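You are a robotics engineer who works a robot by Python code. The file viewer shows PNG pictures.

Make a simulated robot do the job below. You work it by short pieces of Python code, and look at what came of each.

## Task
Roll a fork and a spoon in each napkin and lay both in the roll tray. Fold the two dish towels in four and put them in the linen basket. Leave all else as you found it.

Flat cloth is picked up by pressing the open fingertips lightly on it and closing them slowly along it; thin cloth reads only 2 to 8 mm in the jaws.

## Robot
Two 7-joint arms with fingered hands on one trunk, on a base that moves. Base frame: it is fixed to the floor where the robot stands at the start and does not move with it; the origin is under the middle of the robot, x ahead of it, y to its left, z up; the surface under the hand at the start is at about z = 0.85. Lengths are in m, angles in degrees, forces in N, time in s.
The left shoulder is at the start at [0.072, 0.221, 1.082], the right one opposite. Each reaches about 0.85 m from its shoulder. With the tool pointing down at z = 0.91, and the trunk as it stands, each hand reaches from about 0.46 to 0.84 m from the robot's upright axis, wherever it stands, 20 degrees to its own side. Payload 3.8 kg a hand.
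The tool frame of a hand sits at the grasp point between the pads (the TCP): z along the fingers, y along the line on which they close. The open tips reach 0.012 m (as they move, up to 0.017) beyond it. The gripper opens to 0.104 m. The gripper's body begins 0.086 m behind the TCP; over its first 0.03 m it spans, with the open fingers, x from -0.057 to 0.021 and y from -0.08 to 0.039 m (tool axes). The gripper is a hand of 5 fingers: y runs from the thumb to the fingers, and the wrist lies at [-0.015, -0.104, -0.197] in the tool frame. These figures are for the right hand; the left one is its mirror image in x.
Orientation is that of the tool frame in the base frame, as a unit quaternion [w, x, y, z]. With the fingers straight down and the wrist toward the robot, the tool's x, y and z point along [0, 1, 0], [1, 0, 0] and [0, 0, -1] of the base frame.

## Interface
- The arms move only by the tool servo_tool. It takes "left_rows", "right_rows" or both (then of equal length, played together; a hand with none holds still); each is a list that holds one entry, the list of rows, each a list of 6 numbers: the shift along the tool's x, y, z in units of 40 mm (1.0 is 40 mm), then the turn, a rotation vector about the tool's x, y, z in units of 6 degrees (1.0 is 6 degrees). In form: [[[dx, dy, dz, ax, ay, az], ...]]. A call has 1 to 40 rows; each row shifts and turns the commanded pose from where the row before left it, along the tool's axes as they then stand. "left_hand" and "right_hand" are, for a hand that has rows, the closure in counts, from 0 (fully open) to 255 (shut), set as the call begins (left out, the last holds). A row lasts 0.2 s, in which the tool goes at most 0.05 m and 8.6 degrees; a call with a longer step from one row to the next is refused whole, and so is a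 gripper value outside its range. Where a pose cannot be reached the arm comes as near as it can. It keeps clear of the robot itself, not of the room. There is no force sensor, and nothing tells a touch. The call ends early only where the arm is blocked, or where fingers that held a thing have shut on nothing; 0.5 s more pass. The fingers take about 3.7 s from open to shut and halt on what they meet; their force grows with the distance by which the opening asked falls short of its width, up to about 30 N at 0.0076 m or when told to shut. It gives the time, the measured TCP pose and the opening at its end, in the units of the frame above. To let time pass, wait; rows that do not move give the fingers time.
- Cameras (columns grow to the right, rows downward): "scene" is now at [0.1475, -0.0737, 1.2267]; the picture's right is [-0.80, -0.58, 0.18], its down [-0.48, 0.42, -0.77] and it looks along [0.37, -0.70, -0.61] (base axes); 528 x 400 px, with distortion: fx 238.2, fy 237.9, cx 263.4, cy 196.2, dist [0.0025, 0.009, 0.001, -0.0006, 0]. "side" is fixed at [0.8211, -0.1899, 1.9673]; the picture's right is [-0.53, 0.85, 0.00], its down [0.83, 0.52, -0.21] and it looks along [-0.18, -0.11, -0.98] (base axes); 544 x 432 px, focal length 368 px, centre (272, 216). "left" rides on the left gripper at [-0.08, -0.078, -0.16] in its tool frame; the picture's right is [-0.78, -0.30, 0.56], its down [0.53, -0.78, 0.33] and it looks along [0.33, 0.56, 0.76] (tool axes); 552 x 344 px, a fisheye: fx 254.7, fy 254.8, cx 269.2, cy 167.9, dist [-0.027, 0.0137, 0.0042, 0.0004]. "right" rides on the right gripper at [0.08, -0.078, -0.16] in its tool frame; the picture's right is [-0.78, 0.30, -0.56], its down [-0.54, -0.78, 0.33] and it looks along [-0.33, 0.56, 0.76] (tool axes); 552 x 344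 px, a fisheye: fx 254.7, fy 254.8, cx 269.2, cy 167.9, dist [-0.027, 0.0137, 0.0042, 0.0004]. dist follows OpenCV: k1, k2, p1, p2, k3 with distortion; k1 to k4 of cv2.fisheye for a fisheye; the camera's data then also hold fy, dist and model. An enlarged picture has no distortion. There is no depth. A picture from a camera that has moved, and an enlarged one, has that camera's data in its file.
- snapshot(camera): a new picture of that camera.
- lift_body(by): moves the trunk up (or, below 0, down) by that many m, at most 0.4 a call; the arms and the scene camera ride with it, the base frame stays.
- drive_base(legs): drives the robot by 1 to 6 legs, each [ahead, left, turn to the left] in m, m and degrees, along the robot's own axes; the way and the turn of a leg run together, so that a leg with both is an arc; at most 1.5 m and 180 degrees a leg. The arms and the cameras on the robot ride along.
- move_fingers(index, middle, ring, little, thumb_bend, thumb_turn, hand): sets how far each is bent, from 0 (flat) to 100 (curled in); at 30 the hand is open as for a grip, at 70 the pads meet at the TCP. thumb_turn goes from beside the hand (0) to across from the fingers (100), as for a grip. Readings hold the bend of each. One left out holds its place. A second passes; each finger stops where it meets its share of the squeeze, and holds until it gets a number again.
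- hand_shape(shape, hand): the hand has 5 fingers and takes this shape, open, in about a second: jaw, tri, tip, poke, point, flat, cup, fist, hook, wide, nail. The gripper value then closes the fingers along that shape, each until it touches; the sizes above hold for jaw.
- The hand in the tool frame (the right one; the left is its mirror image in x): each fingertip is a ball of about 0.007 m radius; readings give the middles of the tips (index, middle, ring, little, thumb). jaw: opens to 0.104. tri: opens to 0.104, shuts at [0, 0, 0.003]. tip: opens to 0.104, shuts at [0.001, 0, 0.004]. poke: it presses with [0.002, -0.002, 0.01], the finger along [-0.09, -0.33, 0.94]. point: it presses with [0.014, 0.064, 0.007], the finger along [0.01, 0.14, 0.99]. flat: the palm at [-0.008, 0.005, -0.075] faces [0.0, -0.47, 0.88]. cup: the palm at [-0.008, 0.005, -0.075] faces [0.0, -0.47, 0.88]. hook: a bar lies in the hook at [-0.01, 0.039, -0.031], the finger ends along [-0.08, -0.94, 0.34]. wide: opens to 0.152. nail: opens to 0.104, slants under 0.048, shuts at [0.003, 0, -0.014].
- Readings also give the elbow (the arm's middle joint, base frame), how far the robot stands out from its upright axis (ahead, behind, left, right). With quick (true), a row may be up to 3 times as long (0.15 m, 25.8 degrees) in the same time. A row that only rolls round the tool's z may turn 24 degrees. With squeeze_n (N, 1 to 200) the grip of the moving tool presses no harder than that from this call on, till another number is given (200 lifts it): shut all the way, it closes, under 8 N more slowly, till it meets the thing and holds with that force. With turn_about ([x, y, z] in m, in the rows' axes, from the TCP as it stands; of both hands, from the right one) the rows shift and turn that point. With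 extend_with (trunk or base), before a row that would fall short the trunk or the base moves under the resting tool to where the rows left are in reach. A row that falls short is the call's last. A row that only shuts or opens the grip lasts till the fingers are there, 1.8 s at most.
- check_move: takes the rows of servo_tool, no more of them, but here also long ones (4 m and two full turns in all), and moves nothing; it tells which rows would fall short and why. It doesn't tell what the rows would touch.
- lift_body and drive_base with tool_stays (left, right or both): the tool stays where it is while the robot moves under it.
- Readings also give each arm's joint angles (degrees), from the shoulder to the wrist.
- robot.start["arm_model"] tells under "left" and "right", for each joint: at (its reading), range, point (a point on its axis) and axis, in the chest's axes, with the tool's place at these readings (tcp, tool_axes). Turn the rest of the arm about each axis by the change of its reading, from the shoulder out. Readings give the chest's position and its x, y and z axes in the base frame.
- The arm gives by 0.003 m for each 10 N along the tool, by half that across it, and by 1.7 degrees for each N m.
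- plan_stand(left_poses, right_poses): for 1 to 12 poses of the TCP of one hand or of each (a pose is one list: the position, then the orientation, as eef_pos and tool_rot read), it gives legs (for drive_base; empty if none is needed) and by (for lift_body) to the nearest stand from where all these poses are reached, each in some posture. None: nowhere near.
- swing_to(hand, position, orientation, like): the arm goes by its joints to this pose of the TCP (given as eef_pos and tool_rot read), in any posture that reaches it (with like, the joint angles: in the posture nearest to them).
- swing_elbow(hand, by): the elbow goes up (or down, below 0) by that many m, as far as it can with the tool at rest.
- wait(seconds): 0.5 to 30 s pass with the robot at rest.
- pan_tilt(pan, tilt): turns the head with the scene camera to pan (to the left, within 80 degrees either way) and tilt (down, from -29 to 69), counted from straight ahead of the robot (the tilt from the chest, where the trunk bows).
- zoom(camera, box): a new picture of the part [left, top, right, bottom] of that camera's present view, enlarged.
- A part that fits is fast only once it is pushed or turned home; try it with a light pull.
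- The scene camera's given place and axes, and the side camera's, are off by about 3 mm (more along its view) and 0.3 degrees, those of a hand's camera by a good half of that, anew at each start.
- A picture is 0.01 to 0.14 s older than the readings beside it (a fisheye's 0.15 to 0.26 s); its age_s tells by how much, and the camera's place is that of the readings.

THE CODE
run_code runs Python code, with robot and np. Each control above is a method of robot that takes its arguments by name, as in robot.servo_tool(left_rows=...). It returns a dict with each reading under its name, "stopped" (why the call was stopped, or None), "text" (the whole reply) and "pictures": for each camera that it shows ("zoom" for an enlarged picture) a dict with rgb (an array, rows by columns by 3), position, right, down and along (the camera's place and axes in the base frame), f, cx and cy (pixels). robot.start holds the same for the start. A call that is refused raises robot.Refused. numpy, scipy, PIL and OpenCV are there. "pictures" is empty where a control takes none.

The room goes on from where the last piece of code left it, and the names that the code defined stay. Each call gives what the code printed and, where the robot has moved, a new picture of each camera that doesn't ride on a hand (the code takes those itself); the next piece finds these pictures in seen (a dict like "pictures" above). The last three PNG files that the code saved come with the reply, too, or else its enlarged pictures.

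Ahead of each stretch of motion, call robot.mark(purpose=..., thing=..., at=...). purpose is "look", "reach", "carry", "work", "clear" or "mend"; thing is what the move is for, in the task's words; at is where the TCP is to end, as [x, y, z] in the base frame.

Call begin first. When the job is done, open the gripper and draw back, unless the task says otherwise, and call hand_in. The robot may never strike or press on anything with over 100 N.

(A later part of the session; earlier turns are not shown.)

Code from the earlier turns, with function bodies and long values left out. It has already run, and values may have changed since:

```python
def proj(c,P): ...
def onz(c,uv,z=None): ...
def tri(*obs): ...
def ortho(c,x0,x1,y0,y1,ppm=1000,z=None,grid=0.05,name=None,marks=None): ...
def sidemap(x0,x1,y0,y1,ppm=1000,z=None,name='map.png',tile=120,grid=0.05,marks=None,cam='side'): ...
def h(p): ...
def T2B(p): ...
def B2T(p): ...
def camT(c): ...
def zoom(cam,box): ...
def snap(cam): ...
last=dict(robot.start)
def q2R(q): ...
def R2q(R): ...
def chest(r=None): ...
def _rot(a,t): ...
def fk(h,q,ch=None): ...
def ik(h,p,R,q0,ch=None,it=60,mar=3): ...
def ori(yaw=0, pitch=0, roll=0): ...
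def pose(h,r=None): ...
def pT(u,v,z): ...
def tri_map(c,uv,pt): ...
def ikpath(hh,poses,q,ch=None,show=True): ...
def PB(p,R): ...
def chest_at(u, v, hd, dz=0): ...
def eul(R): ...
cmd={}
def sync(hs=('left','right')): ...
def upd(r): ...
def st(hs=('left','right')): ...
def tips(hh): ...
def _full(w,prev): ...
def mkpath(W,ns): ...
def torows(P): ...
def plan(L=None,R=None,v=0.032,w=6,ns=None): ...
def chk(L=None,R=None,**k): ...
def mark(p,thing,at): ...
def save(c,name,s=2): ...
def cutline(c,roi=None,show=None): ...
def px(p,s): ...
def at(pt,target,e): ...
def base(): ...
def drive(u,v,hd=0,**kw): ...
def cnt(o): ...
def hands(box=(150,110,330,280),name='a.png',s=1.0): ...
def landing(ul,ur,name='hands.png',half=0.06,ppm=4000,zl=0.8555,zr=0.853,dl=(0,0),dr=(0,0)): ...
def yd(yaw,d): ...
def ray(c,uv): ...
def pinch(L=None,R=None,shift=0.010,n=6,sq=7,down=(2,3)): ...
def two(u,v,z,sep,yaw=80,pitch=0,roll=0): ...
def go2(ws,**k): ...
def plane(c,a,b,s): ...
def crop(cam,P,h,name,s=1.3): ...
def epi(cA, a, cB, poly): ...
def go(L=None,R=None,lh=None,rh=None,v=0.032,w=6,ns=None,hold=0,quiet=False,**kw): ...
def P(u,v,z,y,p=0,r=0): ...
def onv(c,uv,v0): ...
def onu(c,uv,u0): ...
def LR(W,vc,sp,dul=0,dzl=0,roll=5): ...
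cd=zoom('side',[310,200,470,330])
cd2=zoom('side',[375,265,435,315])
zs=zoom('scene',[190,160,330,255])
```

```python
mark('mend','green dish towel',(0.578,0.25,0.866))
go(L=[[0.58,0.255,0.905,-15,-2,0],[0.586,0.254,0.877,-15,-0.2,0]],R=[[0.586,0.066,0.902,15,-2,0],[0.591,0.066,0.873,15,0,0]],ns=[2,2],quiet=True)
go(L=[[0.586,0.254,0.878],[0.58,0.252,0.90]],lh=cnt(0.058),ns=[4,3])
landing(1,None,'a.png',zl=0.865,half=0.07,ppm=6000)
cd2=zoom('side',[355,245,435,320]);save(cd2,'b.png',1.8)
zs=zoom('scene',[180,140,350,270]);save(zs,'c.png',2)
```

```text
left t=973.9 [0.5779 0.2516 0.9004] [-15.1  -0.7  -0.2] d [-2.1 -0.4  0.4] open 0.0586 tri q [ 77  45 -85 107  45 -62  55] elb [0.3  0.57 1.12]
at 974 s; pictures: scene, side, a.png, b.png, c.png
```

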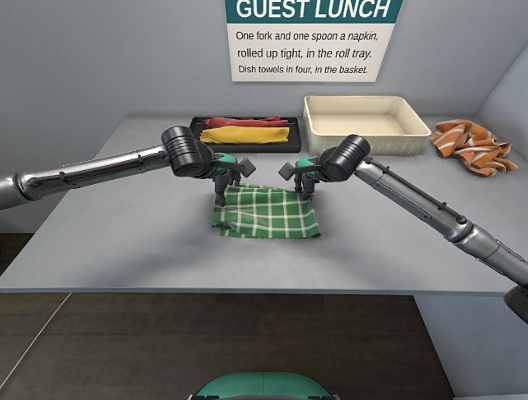

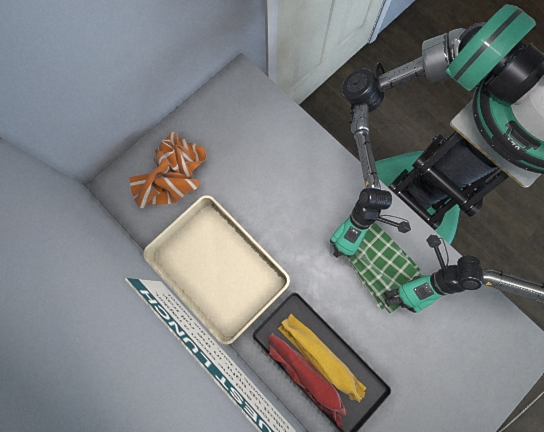

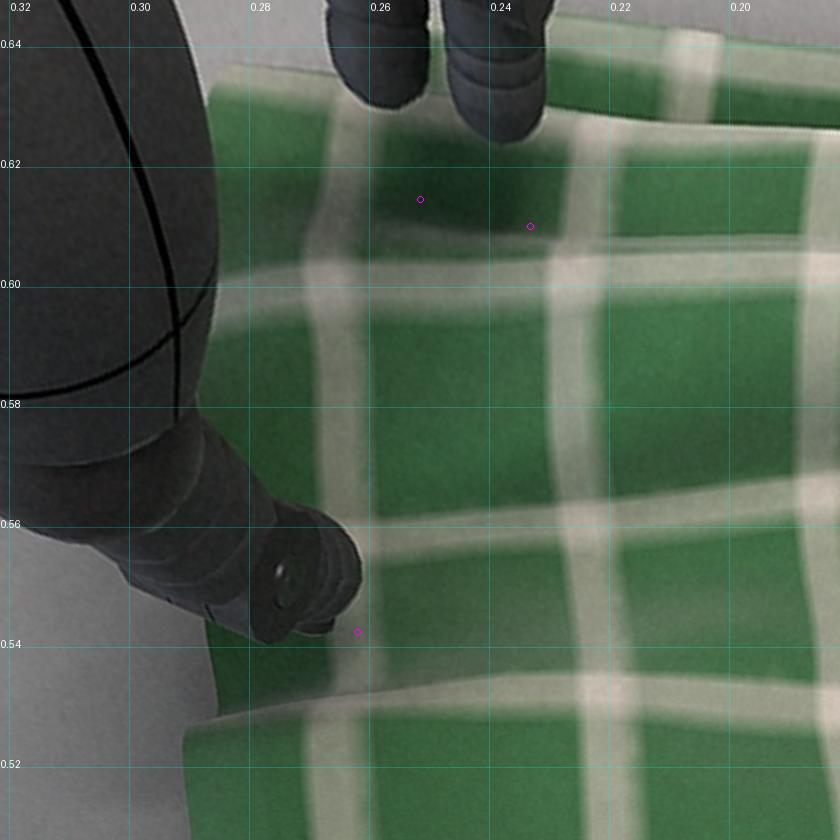

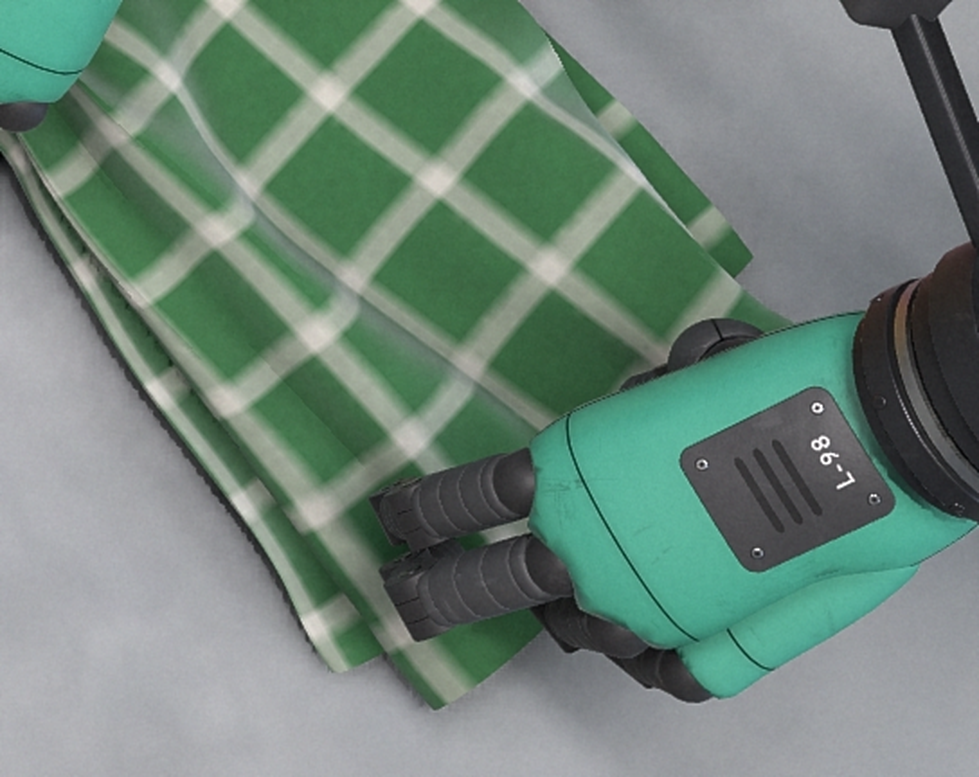

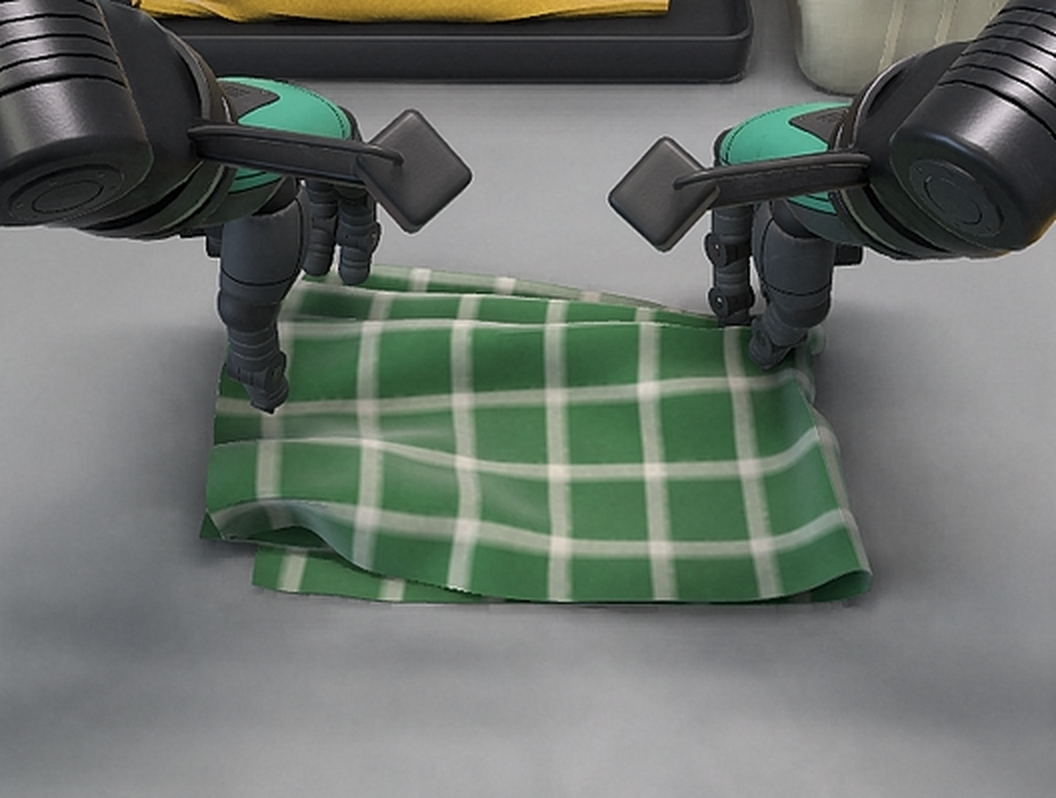

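```python
print(onz(cd2,px((335,670),1.8),0.86).round(3),onz(cd2,px((752,258),1.8),0.857).round(3),onz(cd2,px((438,707),1.8),0.866).round(3))
go(L=[[0.599,0.236,0.89,-15,0,0]],R=[[0.592,0.066,0.874,23,0,0]],ns=[2],quiet=True)
go(L=[[0.599,0.236,0.873],[0.599,0.236,0.8652]],ns=[2,2])
z=zoom('left',[200,110,380,290]);save(z,'a.png',1.6)
```

```text
[0.648 0.258 0.86 ] [0.476 0.265 0.857] [0.636 0.283 0.866]
left t=975.9 [0.5979 0.2352 0.8687] [-15.3  -0.1  -0.1] d [-1.1 -0.8  3.5] open 0.0588 tri q [ 76  39 -87  99  44 -59  55] elb [0.31 0.54 1.11]
at 976 s; pictures: scene, side, a.png
```

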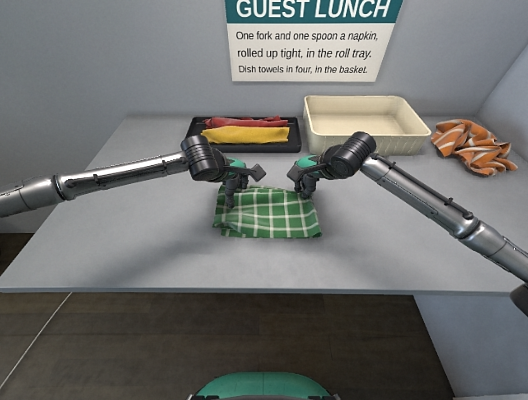

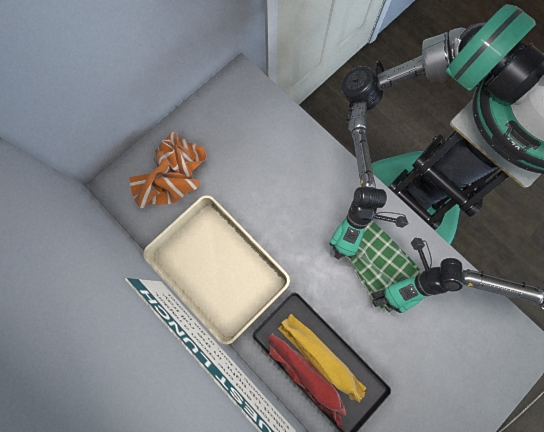

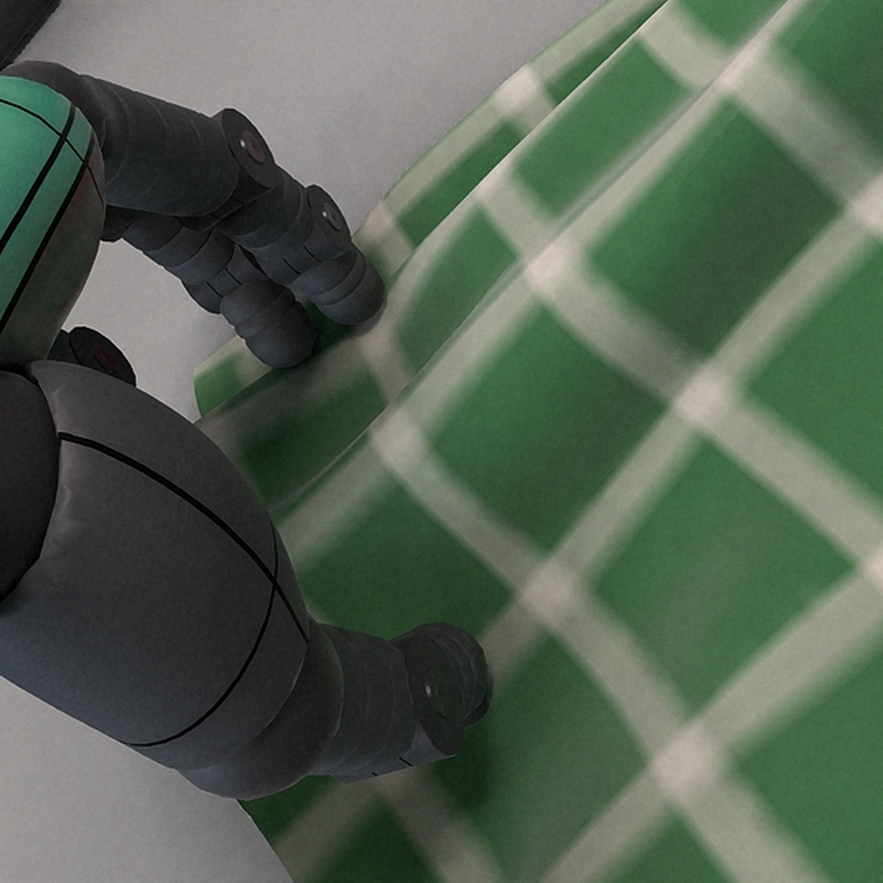

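```python
go(L=[[*(cmd['left'][:2]+yd(-15,-0.008))],[]],lh=255,squeeze_n=7,ns=[9,2])
z=zoom('left',[200,110,380,290]);save(z,'c.png',1.4)
mark('carry','green dish towel',(0.94,-0.07,0.888))
go(L=[[0.589,0.238,0.888],[0.572,0.238,0.95,-15,-4,0]],R=[[0.588,0.066,0.888],[0.57,0.066,0.947,20,-4,0]],lh=255,rh=255,squeeze_n=18,ns=[2,3])
zs=zoom('scene',[190,160,330,255]);save(zs,'a.png',2)
cd=zoom('side',[310,200,470,330]);save(cd,'b.png',1.8)
```

```text
left t=980.7 [0.591  0.2368 0.8698] [-15.1  -0.4  -0.1] d [-0.3 -1.3  4.6] open 0.0042 tri q [ 76  40 -87 101  43 -59  56] elb [0.31 0.55 1.11]
left t=982.2 [0.5703 0.238  0.9501] [-15.1  -4.2  -0.1] d [-1.7  0.   0.1] open 0.0008 tri q [ 81  46 -83 113  46 -66  58] elb [0.3  0.57 1.14]
right t=982.2 [0.5696 0.0655 0.9486] [20.  -4.1  0. ] d [-0.4 -0.5  1.6] open 0.0 tri q [ 50  41 -48 114  39 -76  35] elb [ 0.27 -0.23  1.04]
at 982 s; pictures: scene, side, c.png, a.png, b.png
```

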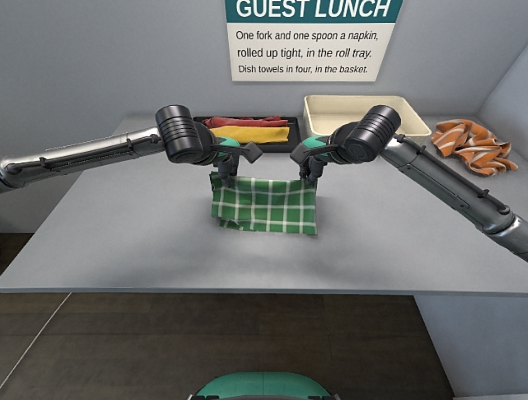

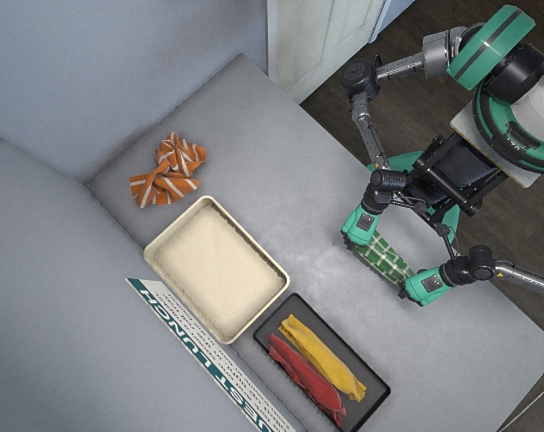

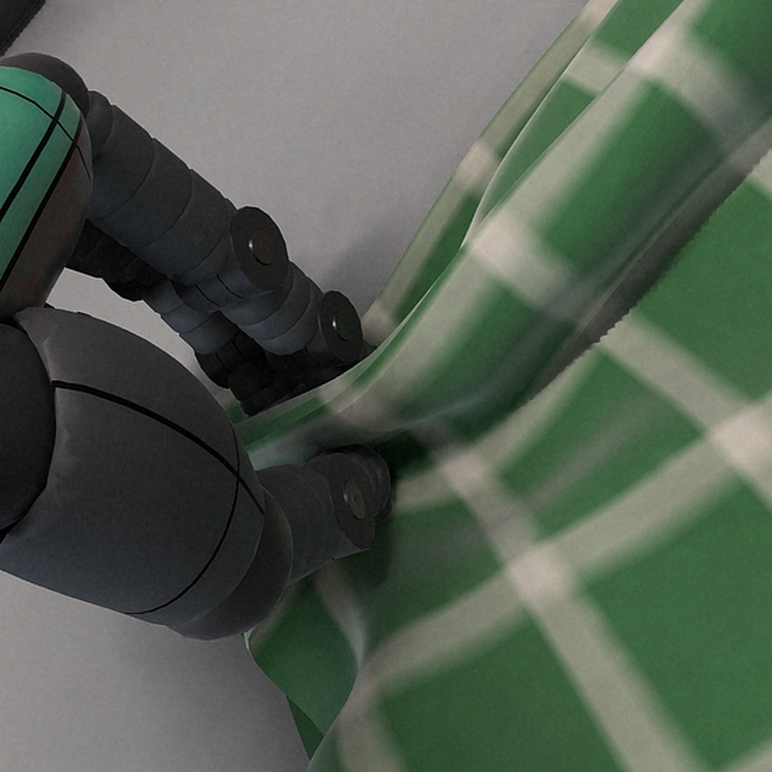

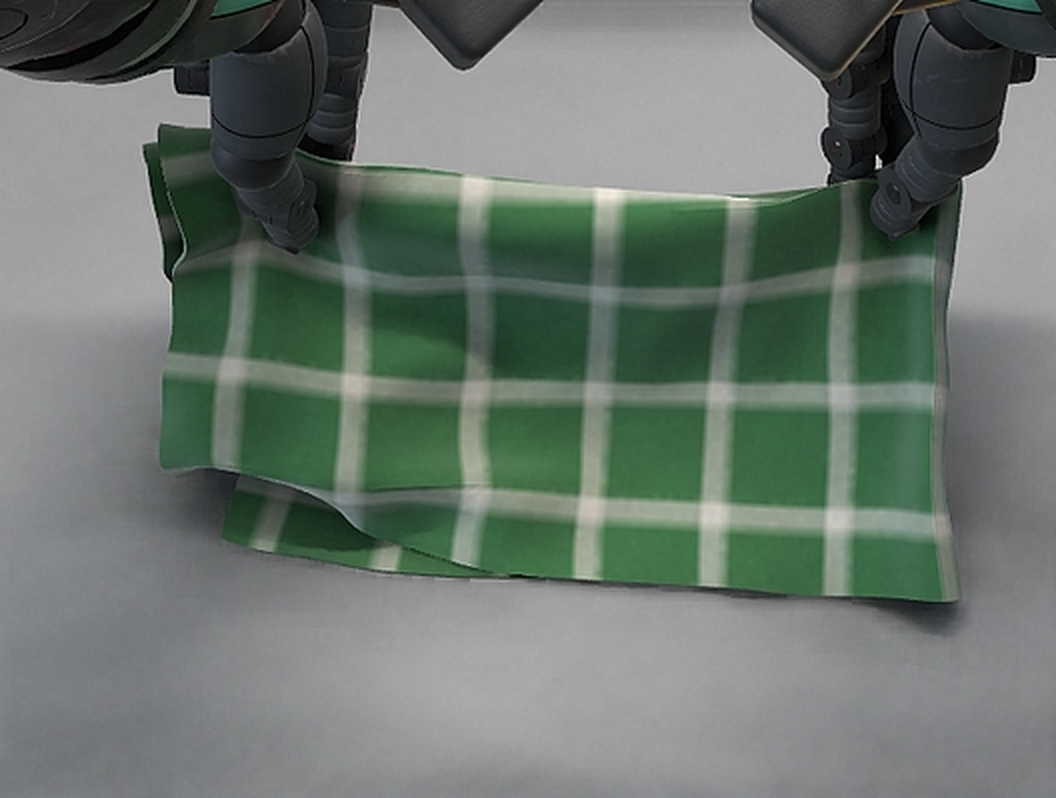

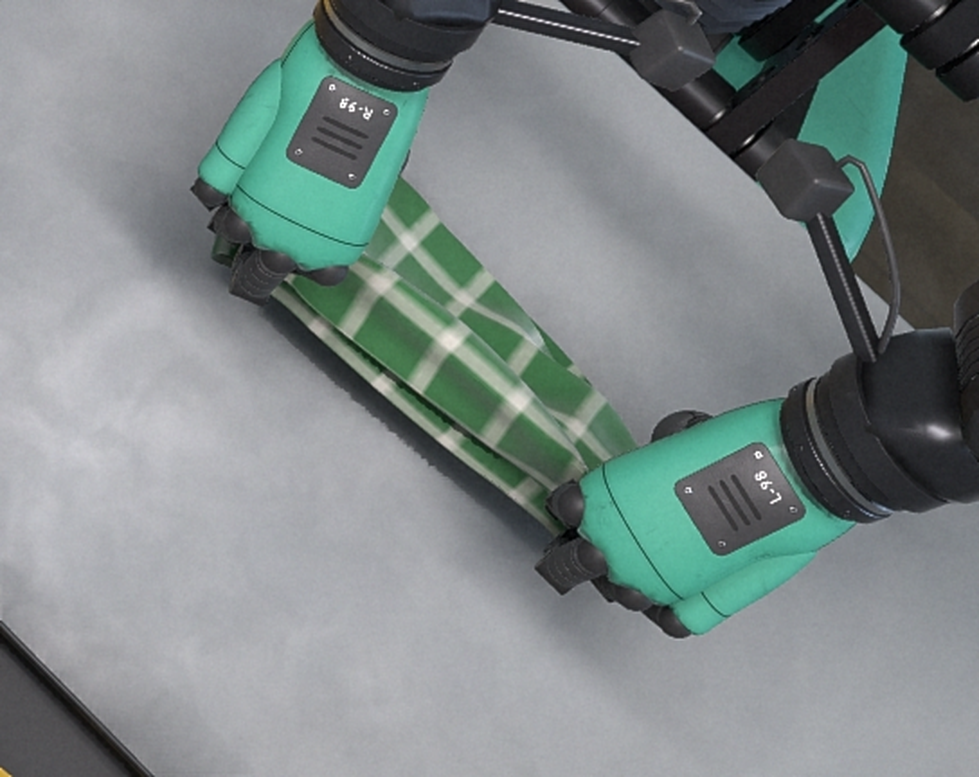

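```python
go(L=[[0.58,0.234,1.07,-15,-8,0]],R=[[0.58,0.06,1.067,18,-8,0]],ns=[5],quiet=True)
drive(0.158,-0.135,0)
zs=zoom('scene',[180,70,360,210]);save(zs,'a.png',2)
hands((100,110,370,340),'b.png')
cd=zoom('side',[190,130,350,270]);save(cd,'c.png',1.8)
```

```text
base [ 0.164 -0.131  0.6  ]
left t=986.6 [ 0.6901 -0.0568  1.0702] [-15.3  -8.   -0.1] d [0. 0. 0.] open 0.0008 tri q [ 91  45 -76 114  56 -74  54] elb [0.42 0.28 1.18]
right t=986.6 [ 0.6911 -0.2306  1.0685] [17.9 -8.1  0. ] d [0. 0. 0.] open 0.0 tri q [ 62  39 -42 115  46 -86  35] elb [ 0.41 -0.52  1.08]
at 989 s; pictures: scene, side, a.png, b.png, c.png
```

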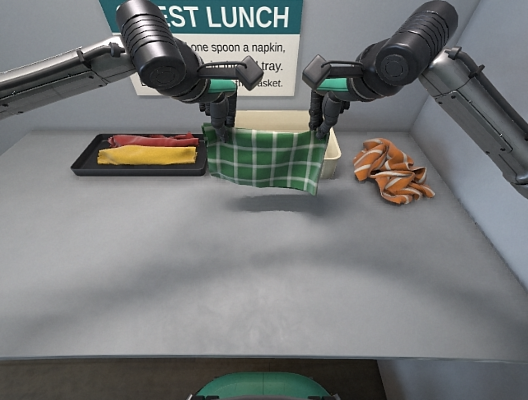

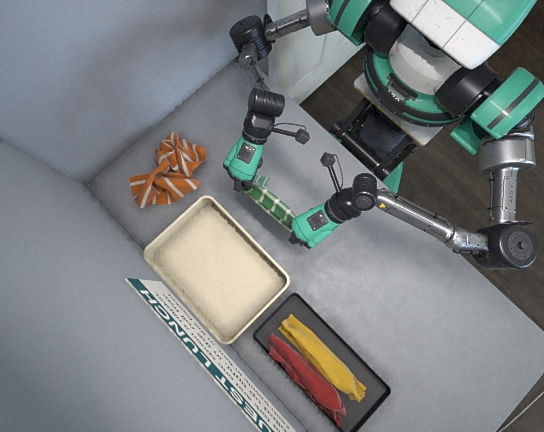

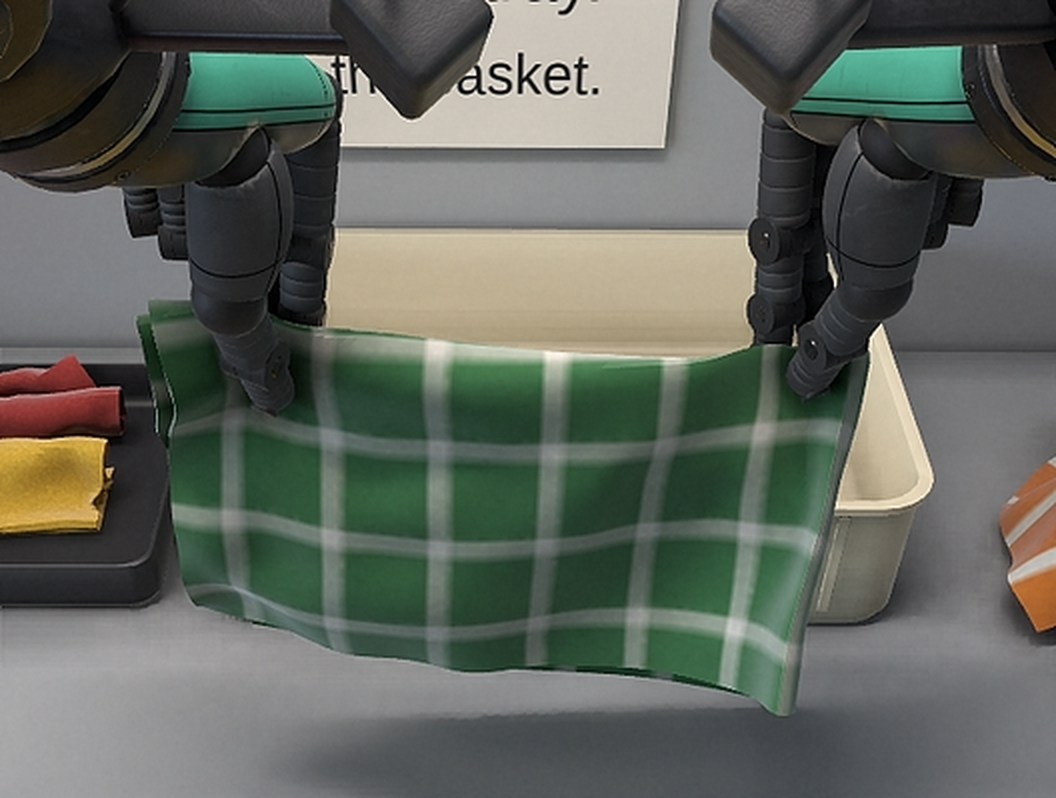

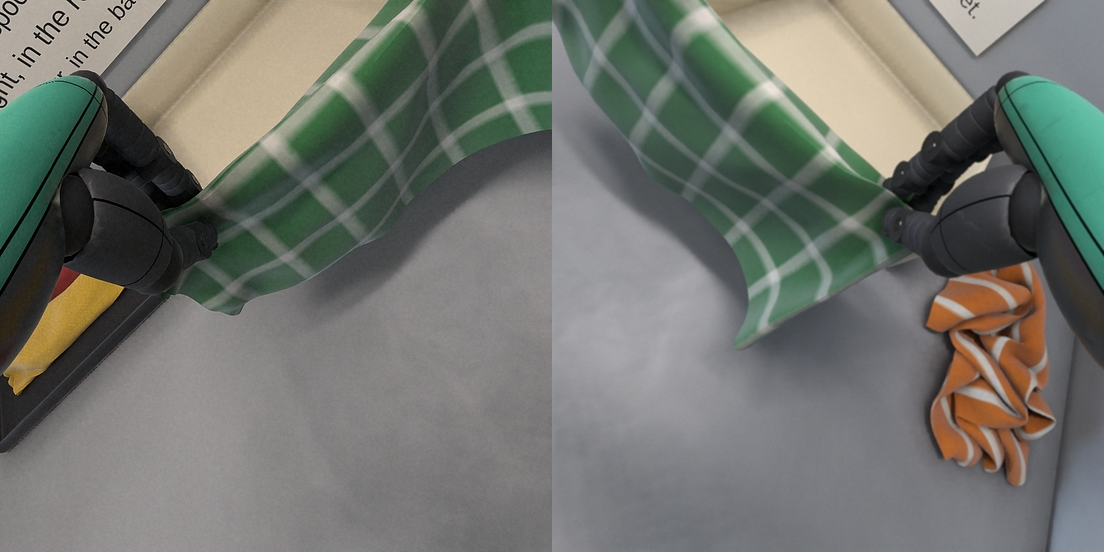

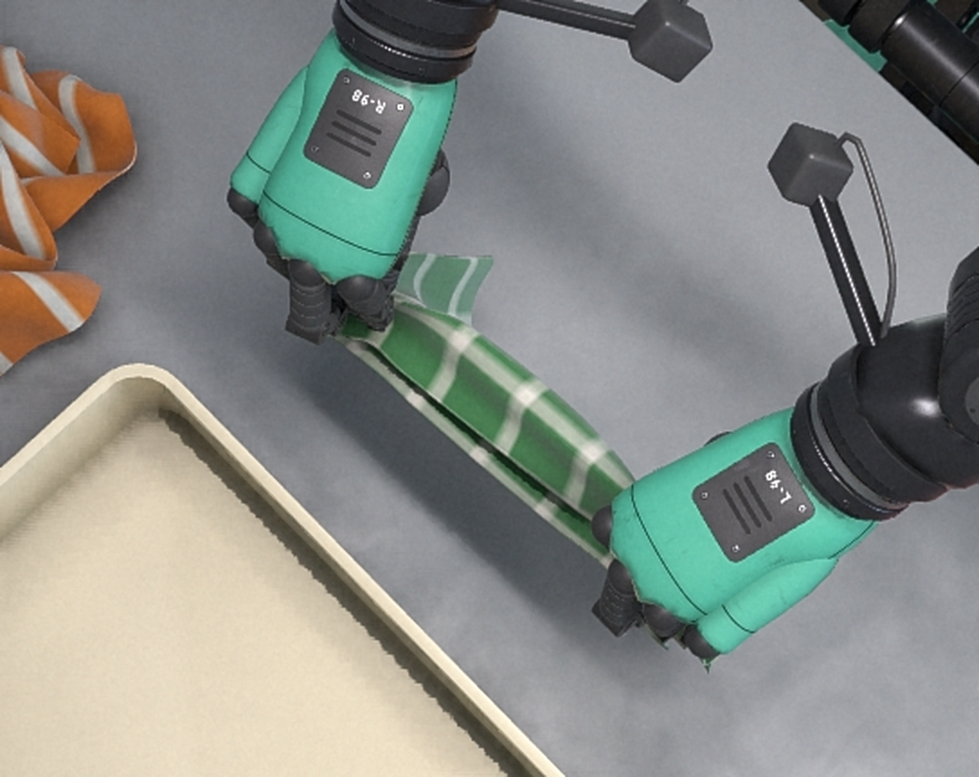

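```python
W=[(0.775,1.055,-12),(0.848,1.01,-16),(0.905,0.945,-19),(0.94,0.888,-20)]
Lw=[[u-0.008,-0.083,z,-15,p,0] for u,z,p in W];Rw=[[u,-0.256,z-0.002,18,p,0] for u,z,p in W]
chk(L=Lw,R=Rw,v=0.026)
go(L=Lw[:3],R=Rw[:3],v=0.026)
hands((100,110,370,340),'b.png')
cd=zoom('side',[140,170,320,350]);save(cd,'c.png',1.8)
```

```text
rows 15
every row is in reach
left fingertips at the last pose, as now bent (base frame): [[0.89, -0.3, 0.885], [0.896, -0.287, 0.886], [0.876, -0.262, 0.948], [0.879, -0.25, 0.953], [0.878, -0.289, 0.881]]
right fingertips at the last pose, as now bent (base frame): [[0.861, -0.458, 0.883], [0.862, -0.476, 0.885], [0.831, -0.494, 0.947], [0.829, -0.507, 0.951], [0.846, -0.466, 0.88]]
left t=994.5 [ 0.8969 -0.0835  0.9444] [-15.1 -18.9   0.3] d [-0.1 -0.5 -0.6] open 0.0008 tri q [ 81  18 -82  59  42 -38  43] elb [0.47 0.16 1.13]
right t=994.5 [ 0.9053 -0.2566  0.9426] [ 18.1 -18.6  -0.2] d [ 0.3 -0.6 -0.4] open 0.0 tri q [ 64  21 -45  60  41 -44   8] elb [ 0.45 -0.43  1.06]
at 995 s; pictures: scene, side, b.png, c.png
```

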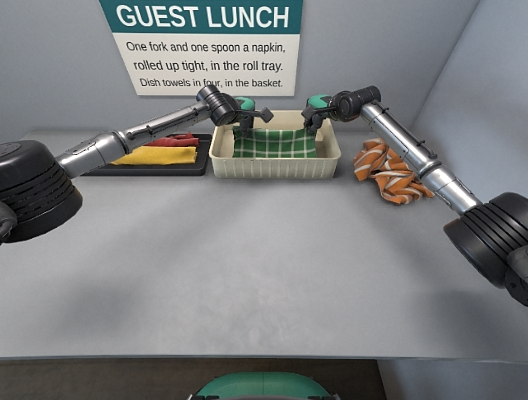

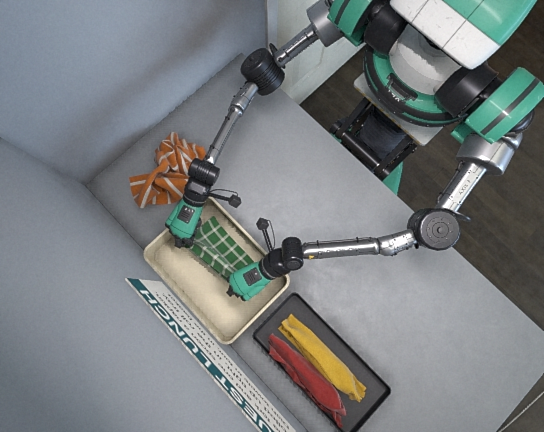

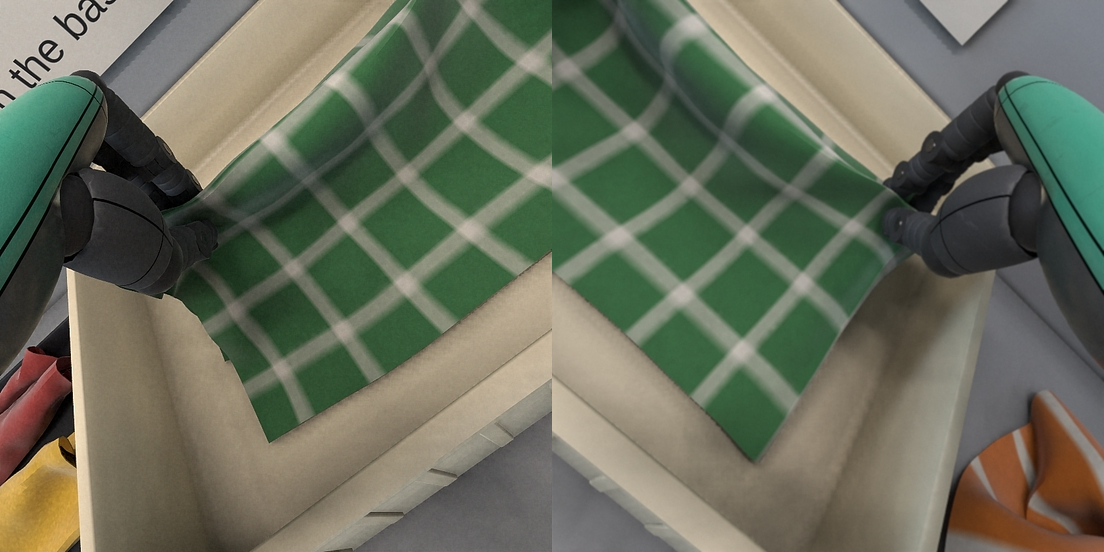

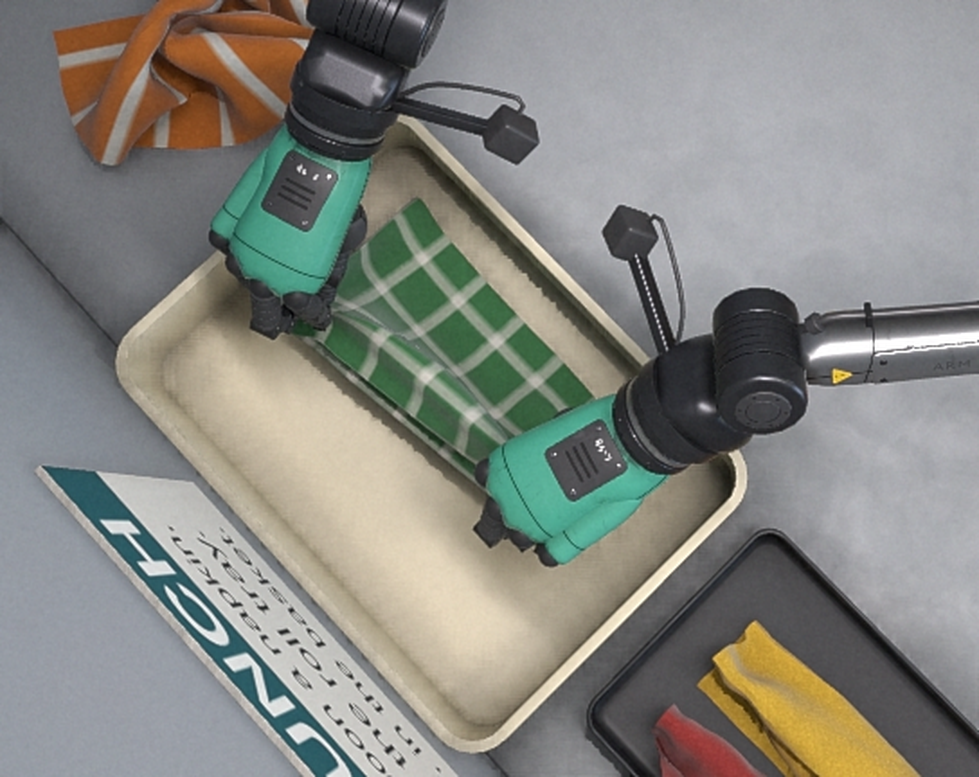

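```python
go(L=[[0.928,-0.083,0.905,-15,-19,0],[0.946,-0.083,0.883,-15,-19,0]],R=[[0.933,-0.256,0.903,18,-19,0],[0.949,-0.256,0.88,18,-19,0]],ns=[2,2])
mark('clear','green dish towel',(0.93,-0.083,0.97))
go(L=[[0.953,-0.083,0.885]],R=[[0.955,-0.256,0.882]],lh=cnt(0.034),rh=cnt(0.034),ns=[5],quiet=True)
hands((130,110,370,320),'b.png')
go(L=[[0.953,-0.083,0.925,-15,-19,0],[0.91,-0.07,0.985,-13,-16,0]],R=[[0.955,-0.256,0.922,18,-19,0],[0.91,-0.27,0.985,14,-16,0]],ns=[2,3])
sidemap(0.72,1.06,-0.65,0.08,1600,0.865,'a.png')
hands((100,60,400,340),'c.png')
```

```text
left t=995.8 [ 0.9407 -0.0832  0.8875] [-15.  -19.    0.2] d [-5.3 -0.2  4.5] open 0.0008 tri q [ 80  -7 -76   9  70 -21   2] elb [0.47 0.03 1.12]
right t=995.8 [ 0.949  -0.256   0.8811] [ 18.1 -19.1  -0.1] d [-0.  -0.   1.1] open 0.0 tri q [ 75   2 -41  14  61 -26 -26] elb [ 0.48 -0.34  1.11]
left t=999.0 [ 0.8977 -0.0701  0.9874] [-12.9 -16.    0.2] d [-12.3  -0.1   2.4] open 0.0355 tri q [ 88  20 -86  60  52 -43  41] elb [0.48 0.16 1.16]
right t=999.0 [ 0.904  -0.2695  0.984 ] [ 13.9 -16.1  -0.2] d [-6.   0.5 -1. ] open 0.0347 tri q [ 70  24 -50  62  42 -51  16] elb [ 0.46 -0.44  1.09]
at 999 s; pictures: scene, side, b.png, a.png, c.png
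```

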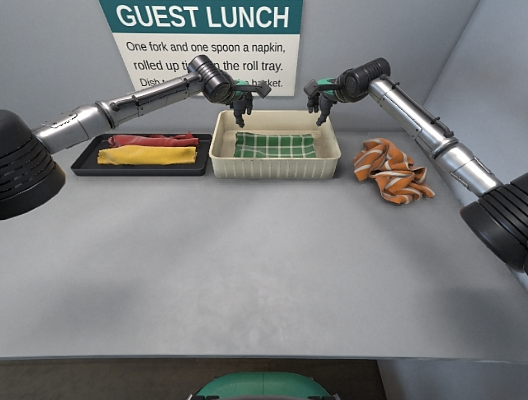

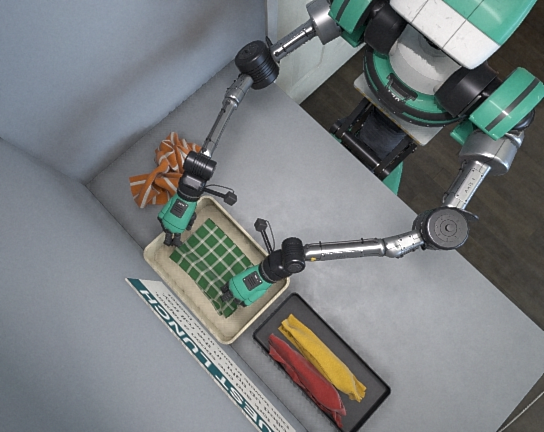

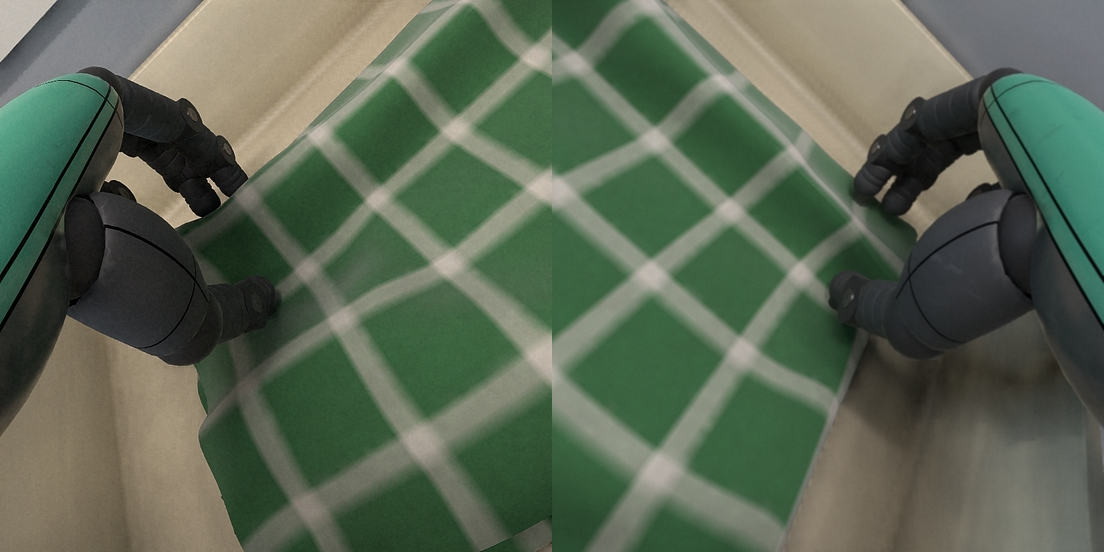

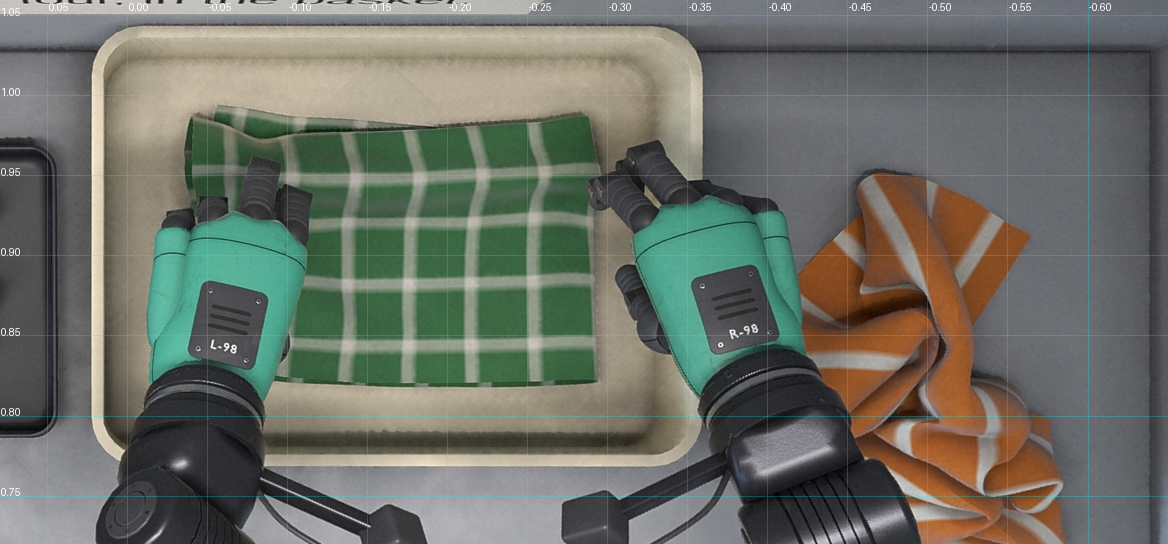

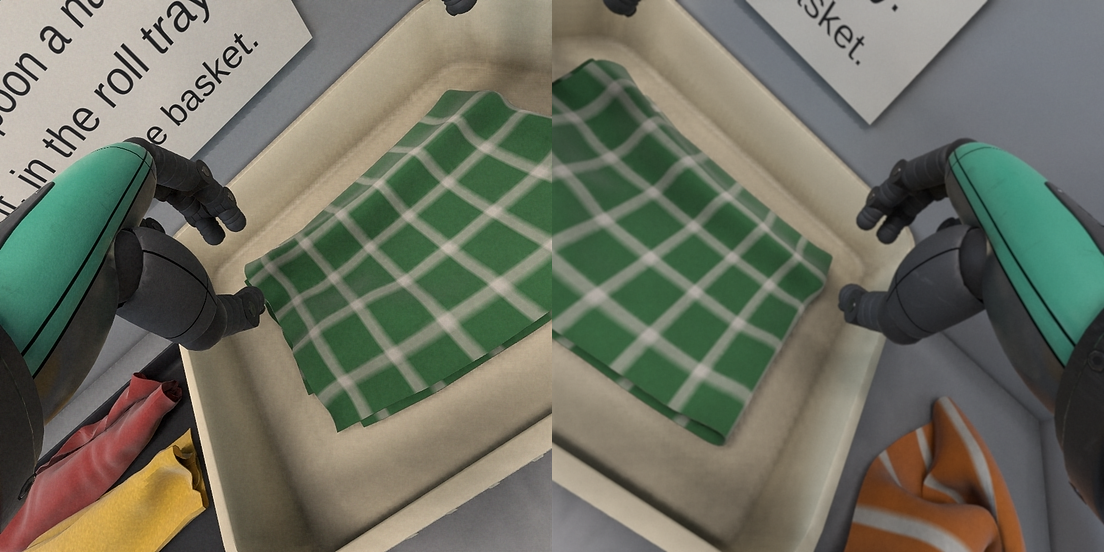

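```python
sync()
sidemap(0.64,1.0,-0.65,-0.35,3000,0.86,'a.png',tile=80)
zs=zoom('scene',[345,128,445,212]);save(zs,'b.png',2)
cr=snap('right');save(cr,'c.png',2)
```

```text
at 999 s; pictures: a.png, b.png, c.png
```

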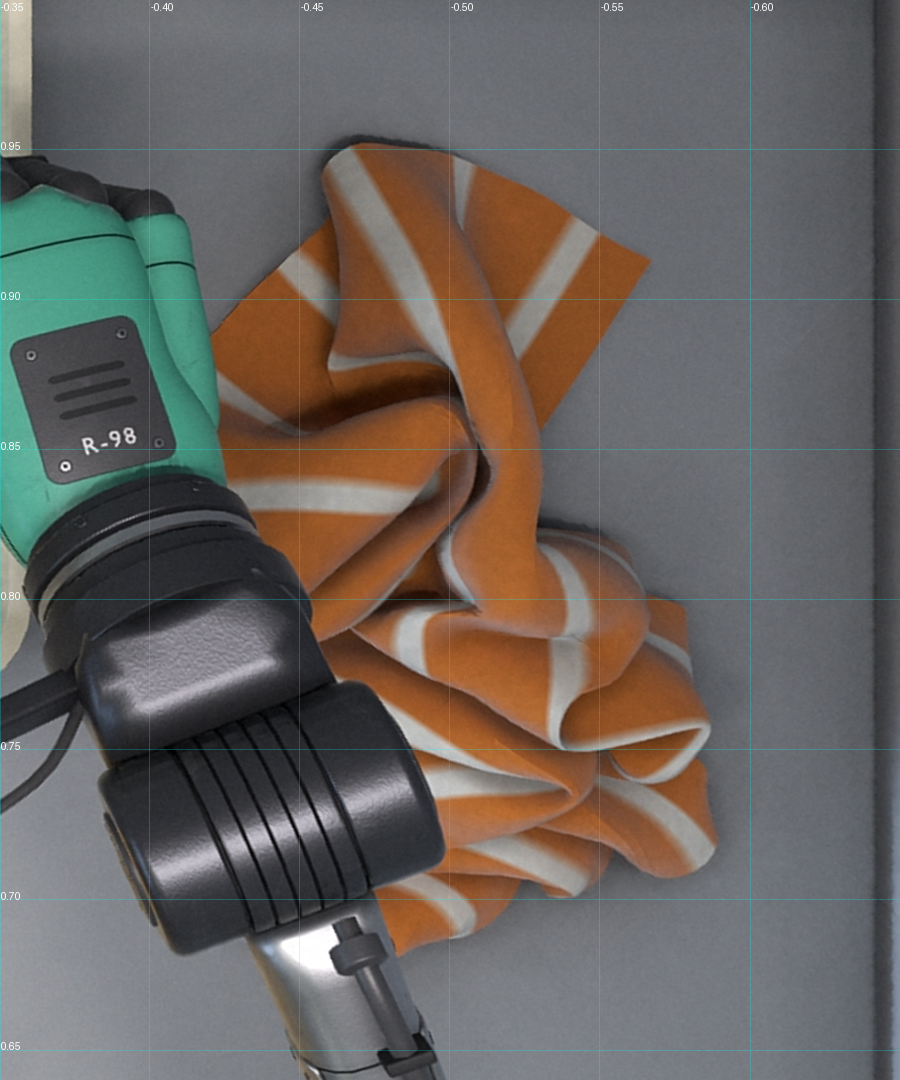

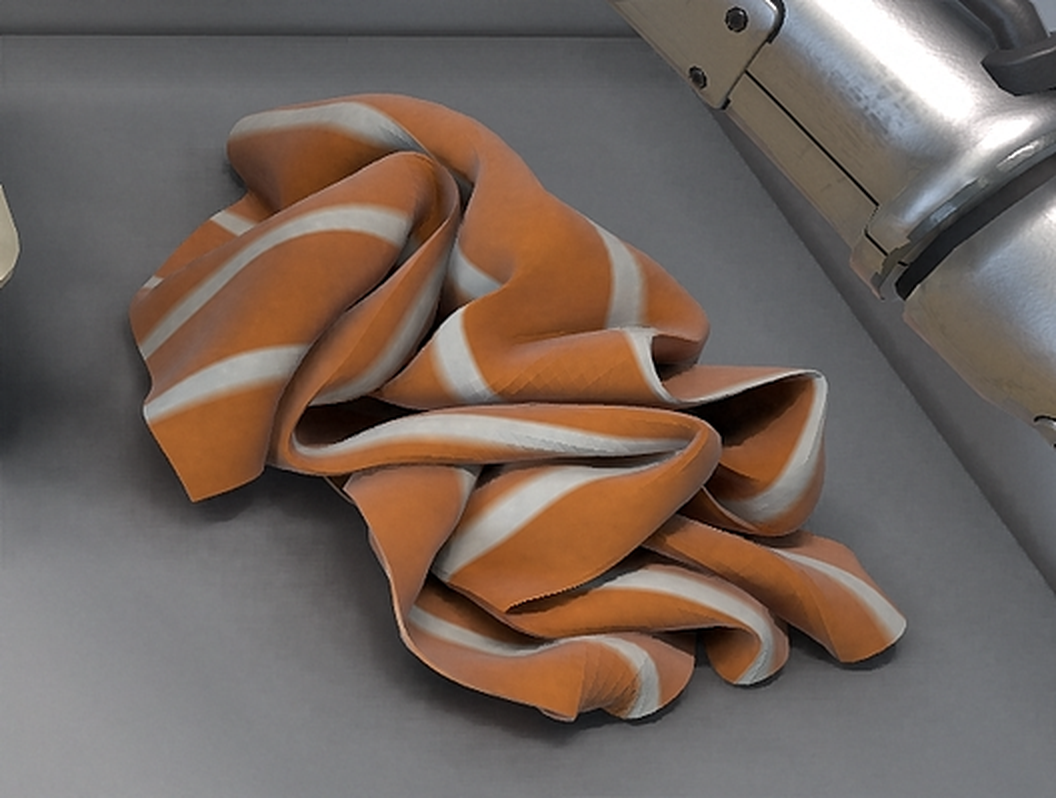

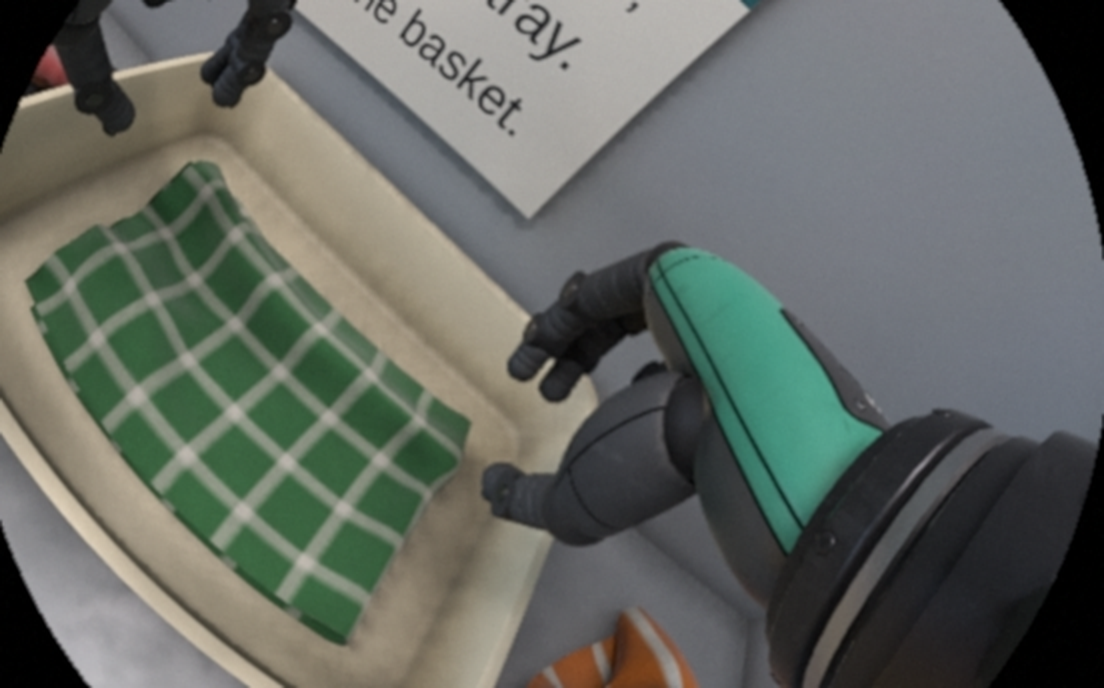

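```python
qL=np.array(last['left_joint angles']);qR=np.array(last['right_joint angles'])
print(last['trunk travel left (down, up)'],last['stands out'],last['chest position'])
for (bu,bv,hd,dz) in [(0.164,-0.131,0,0),(0.16,-0.19,0,0),(0.16,-0.19,-6,-0.05)]:
    ch=chest_at(bu,bv,hd,dz);print((bu,bv,hd,dz))
    ikpath('right',[P(0.89,-0.45,0.99,-5,-8),P(0.897,-0.533,0.862,-18,0.5),P(0.88,-0.52,1.0,-15,-10),P(0.80,-0.42,1.2,-5,-25)],qR,ch)
    ikpath('left',[P(0.78,-0.25,0.99,-25,-5),P(0.785,-0.395,0.865,-30,-1),P(0.785,-0.395,0.865,-15,-1)],qL,ch)
```

```text
[-0.268, 0.188] [0.8, 0.36, 0.36, 0.4] [0.1231, -0.1611, 1.1965]
(0.164, -0.131, 0, 0)
[ 0.89 -0.45  0.99] err 0.0000 worst 0.0000 [ 72.  34. -46.  57.  43. -60.  19.] elbow [ 0.44 -0.49  1.11]
[ 0.897 -0.533  0.862] err 0.0165 worst 0.0165 [ 77.  22. -55.  17.  50. -45.  14.] elbow [ 0.47 -0.44  1.12]
[ 0.88 -0.52  1.  ] err 0.0000 worst 0.0030 [ 76.  42. -55.  59.  45. -58.  29.] elbow [ 0.42 -0.53  1.13]
[ 0.8  -0.42  1.2 ] err 0.0000 worst 0.0000 [ 82.  54. -48.  97.  45. -72.  38.] elbow [ 0.38 -0.57  1.17]
[ 0.78 -0.25  0.99] err 0.0000 worst 0.0000 [ 91.   5. -86.  66.  57. -58.  43.] elbow [0.49 0.09 1.17]
[ 0.785 -0.395  0.865] err 0.0505 worst 0.0505 [ 76. -20. -82.  32.  47. -43.  34.] elbow [ 0.45 -0.04  1.11]
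[ 0.785 -0.395  0.865] err 0.0596 worst 0.0596 [ 75. -20. -82.  35.  36. -51.  54.] elbow [ 0.45 -0.04  1.11]
(0.16, -0.19, 0, 0)
[ 0.89 -0.45  0.99] err 0.0000 worst 0.0002 [ 73.  29. -48.  59.  38. -62.  26.] elbow [ 0.44 -0.53  1.11]
[ 0.897 -0.533  0.862] err 0.0036 worst 0.0036 [ 79.  14. -48.  11.  40. -45.  17.] elbow [ 0.47 -0.46  1.13]
[ 0.88 -0.52  1.  ] err 0.0000 worst 0.0001 [ 72.  36. -48.  63.  35. -64.  34.] elbow [ 0.43 -0.56  1.11]
[ 0.8  -0.42  1.2 ] err 0.0000 worst 0.0000 [ 78.  43. -43.  98.  36. -80.  40.] elbow [ 0.41 -0.59  1.15]
[ 0.78 -0.25  0.99] err 0.0000 worst 0.0000 [ 91.  15. -86.  74.  59. -58.  42.] elbow [0.48 0.08 1.17]
[ 0.785 -0.395  0.865] err 0.0156 worst 0.0156 [ 80. -20. -90.  27.  62. -42.  27.] elbow [ 0.45 -0.1   1.12]
[ 0.785 -0.395  0.865] err 0.0212 worst 0.0212 [ 80. -20. -90.  31.  49. -49.  50.] elbow [ 0.45 -0.1   1.12]
(0.16, -0.19, -6, -0.05)
[ 0.89 -0.45  0.99] err 0.0000 worst 0.0000 [ 82.  17. -50.  47.  40. -63.  20.] elbow [ 0.44 -0.51  1.1 ]
[ 0.897 -0.533  0.862] err 0.0166 worst 0.0166 [ 82.  12. -60.  20.  47. -51.  22.] elbow [ 0.45 -0.48  1.09]
[ 0.88 -0.52  1.  ] err 0.0000 worst 0.0075 [ 85.  27. -60.  52.  43. -63.  31.] elbow [ 0.43 -0.55  1.11]
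[ 0.8  -0.42  1.2 ] err 0.0000 worst 0.0000 [ 94.  35. -54.  87.  43. -77.  39.] elbow [ 0.4  -0.59  1.15]
[ 0.78 -0.25  0.99] err 0.0000 worst 0.0000 [ 95.  25. -84.  82.  61. -64.  44.] elbow [0.5  0.09 1.14]
[ 0.785 -0.395  0.865] err 0.0000 worst 0.0001 [ 85. -10. -88.  38.  62. -51.  32.] elbow [ 0.49 -0.08  1.09]
[ 0.785 -0.395  0.865] err 0.0001 worst 0.0002 [ 86. -14. -91.  35.  55. -57.  51.] elbow [ 0.48 -0.1   1.1 ]
at 999 s; pictures: none, as the robot has not moved
```

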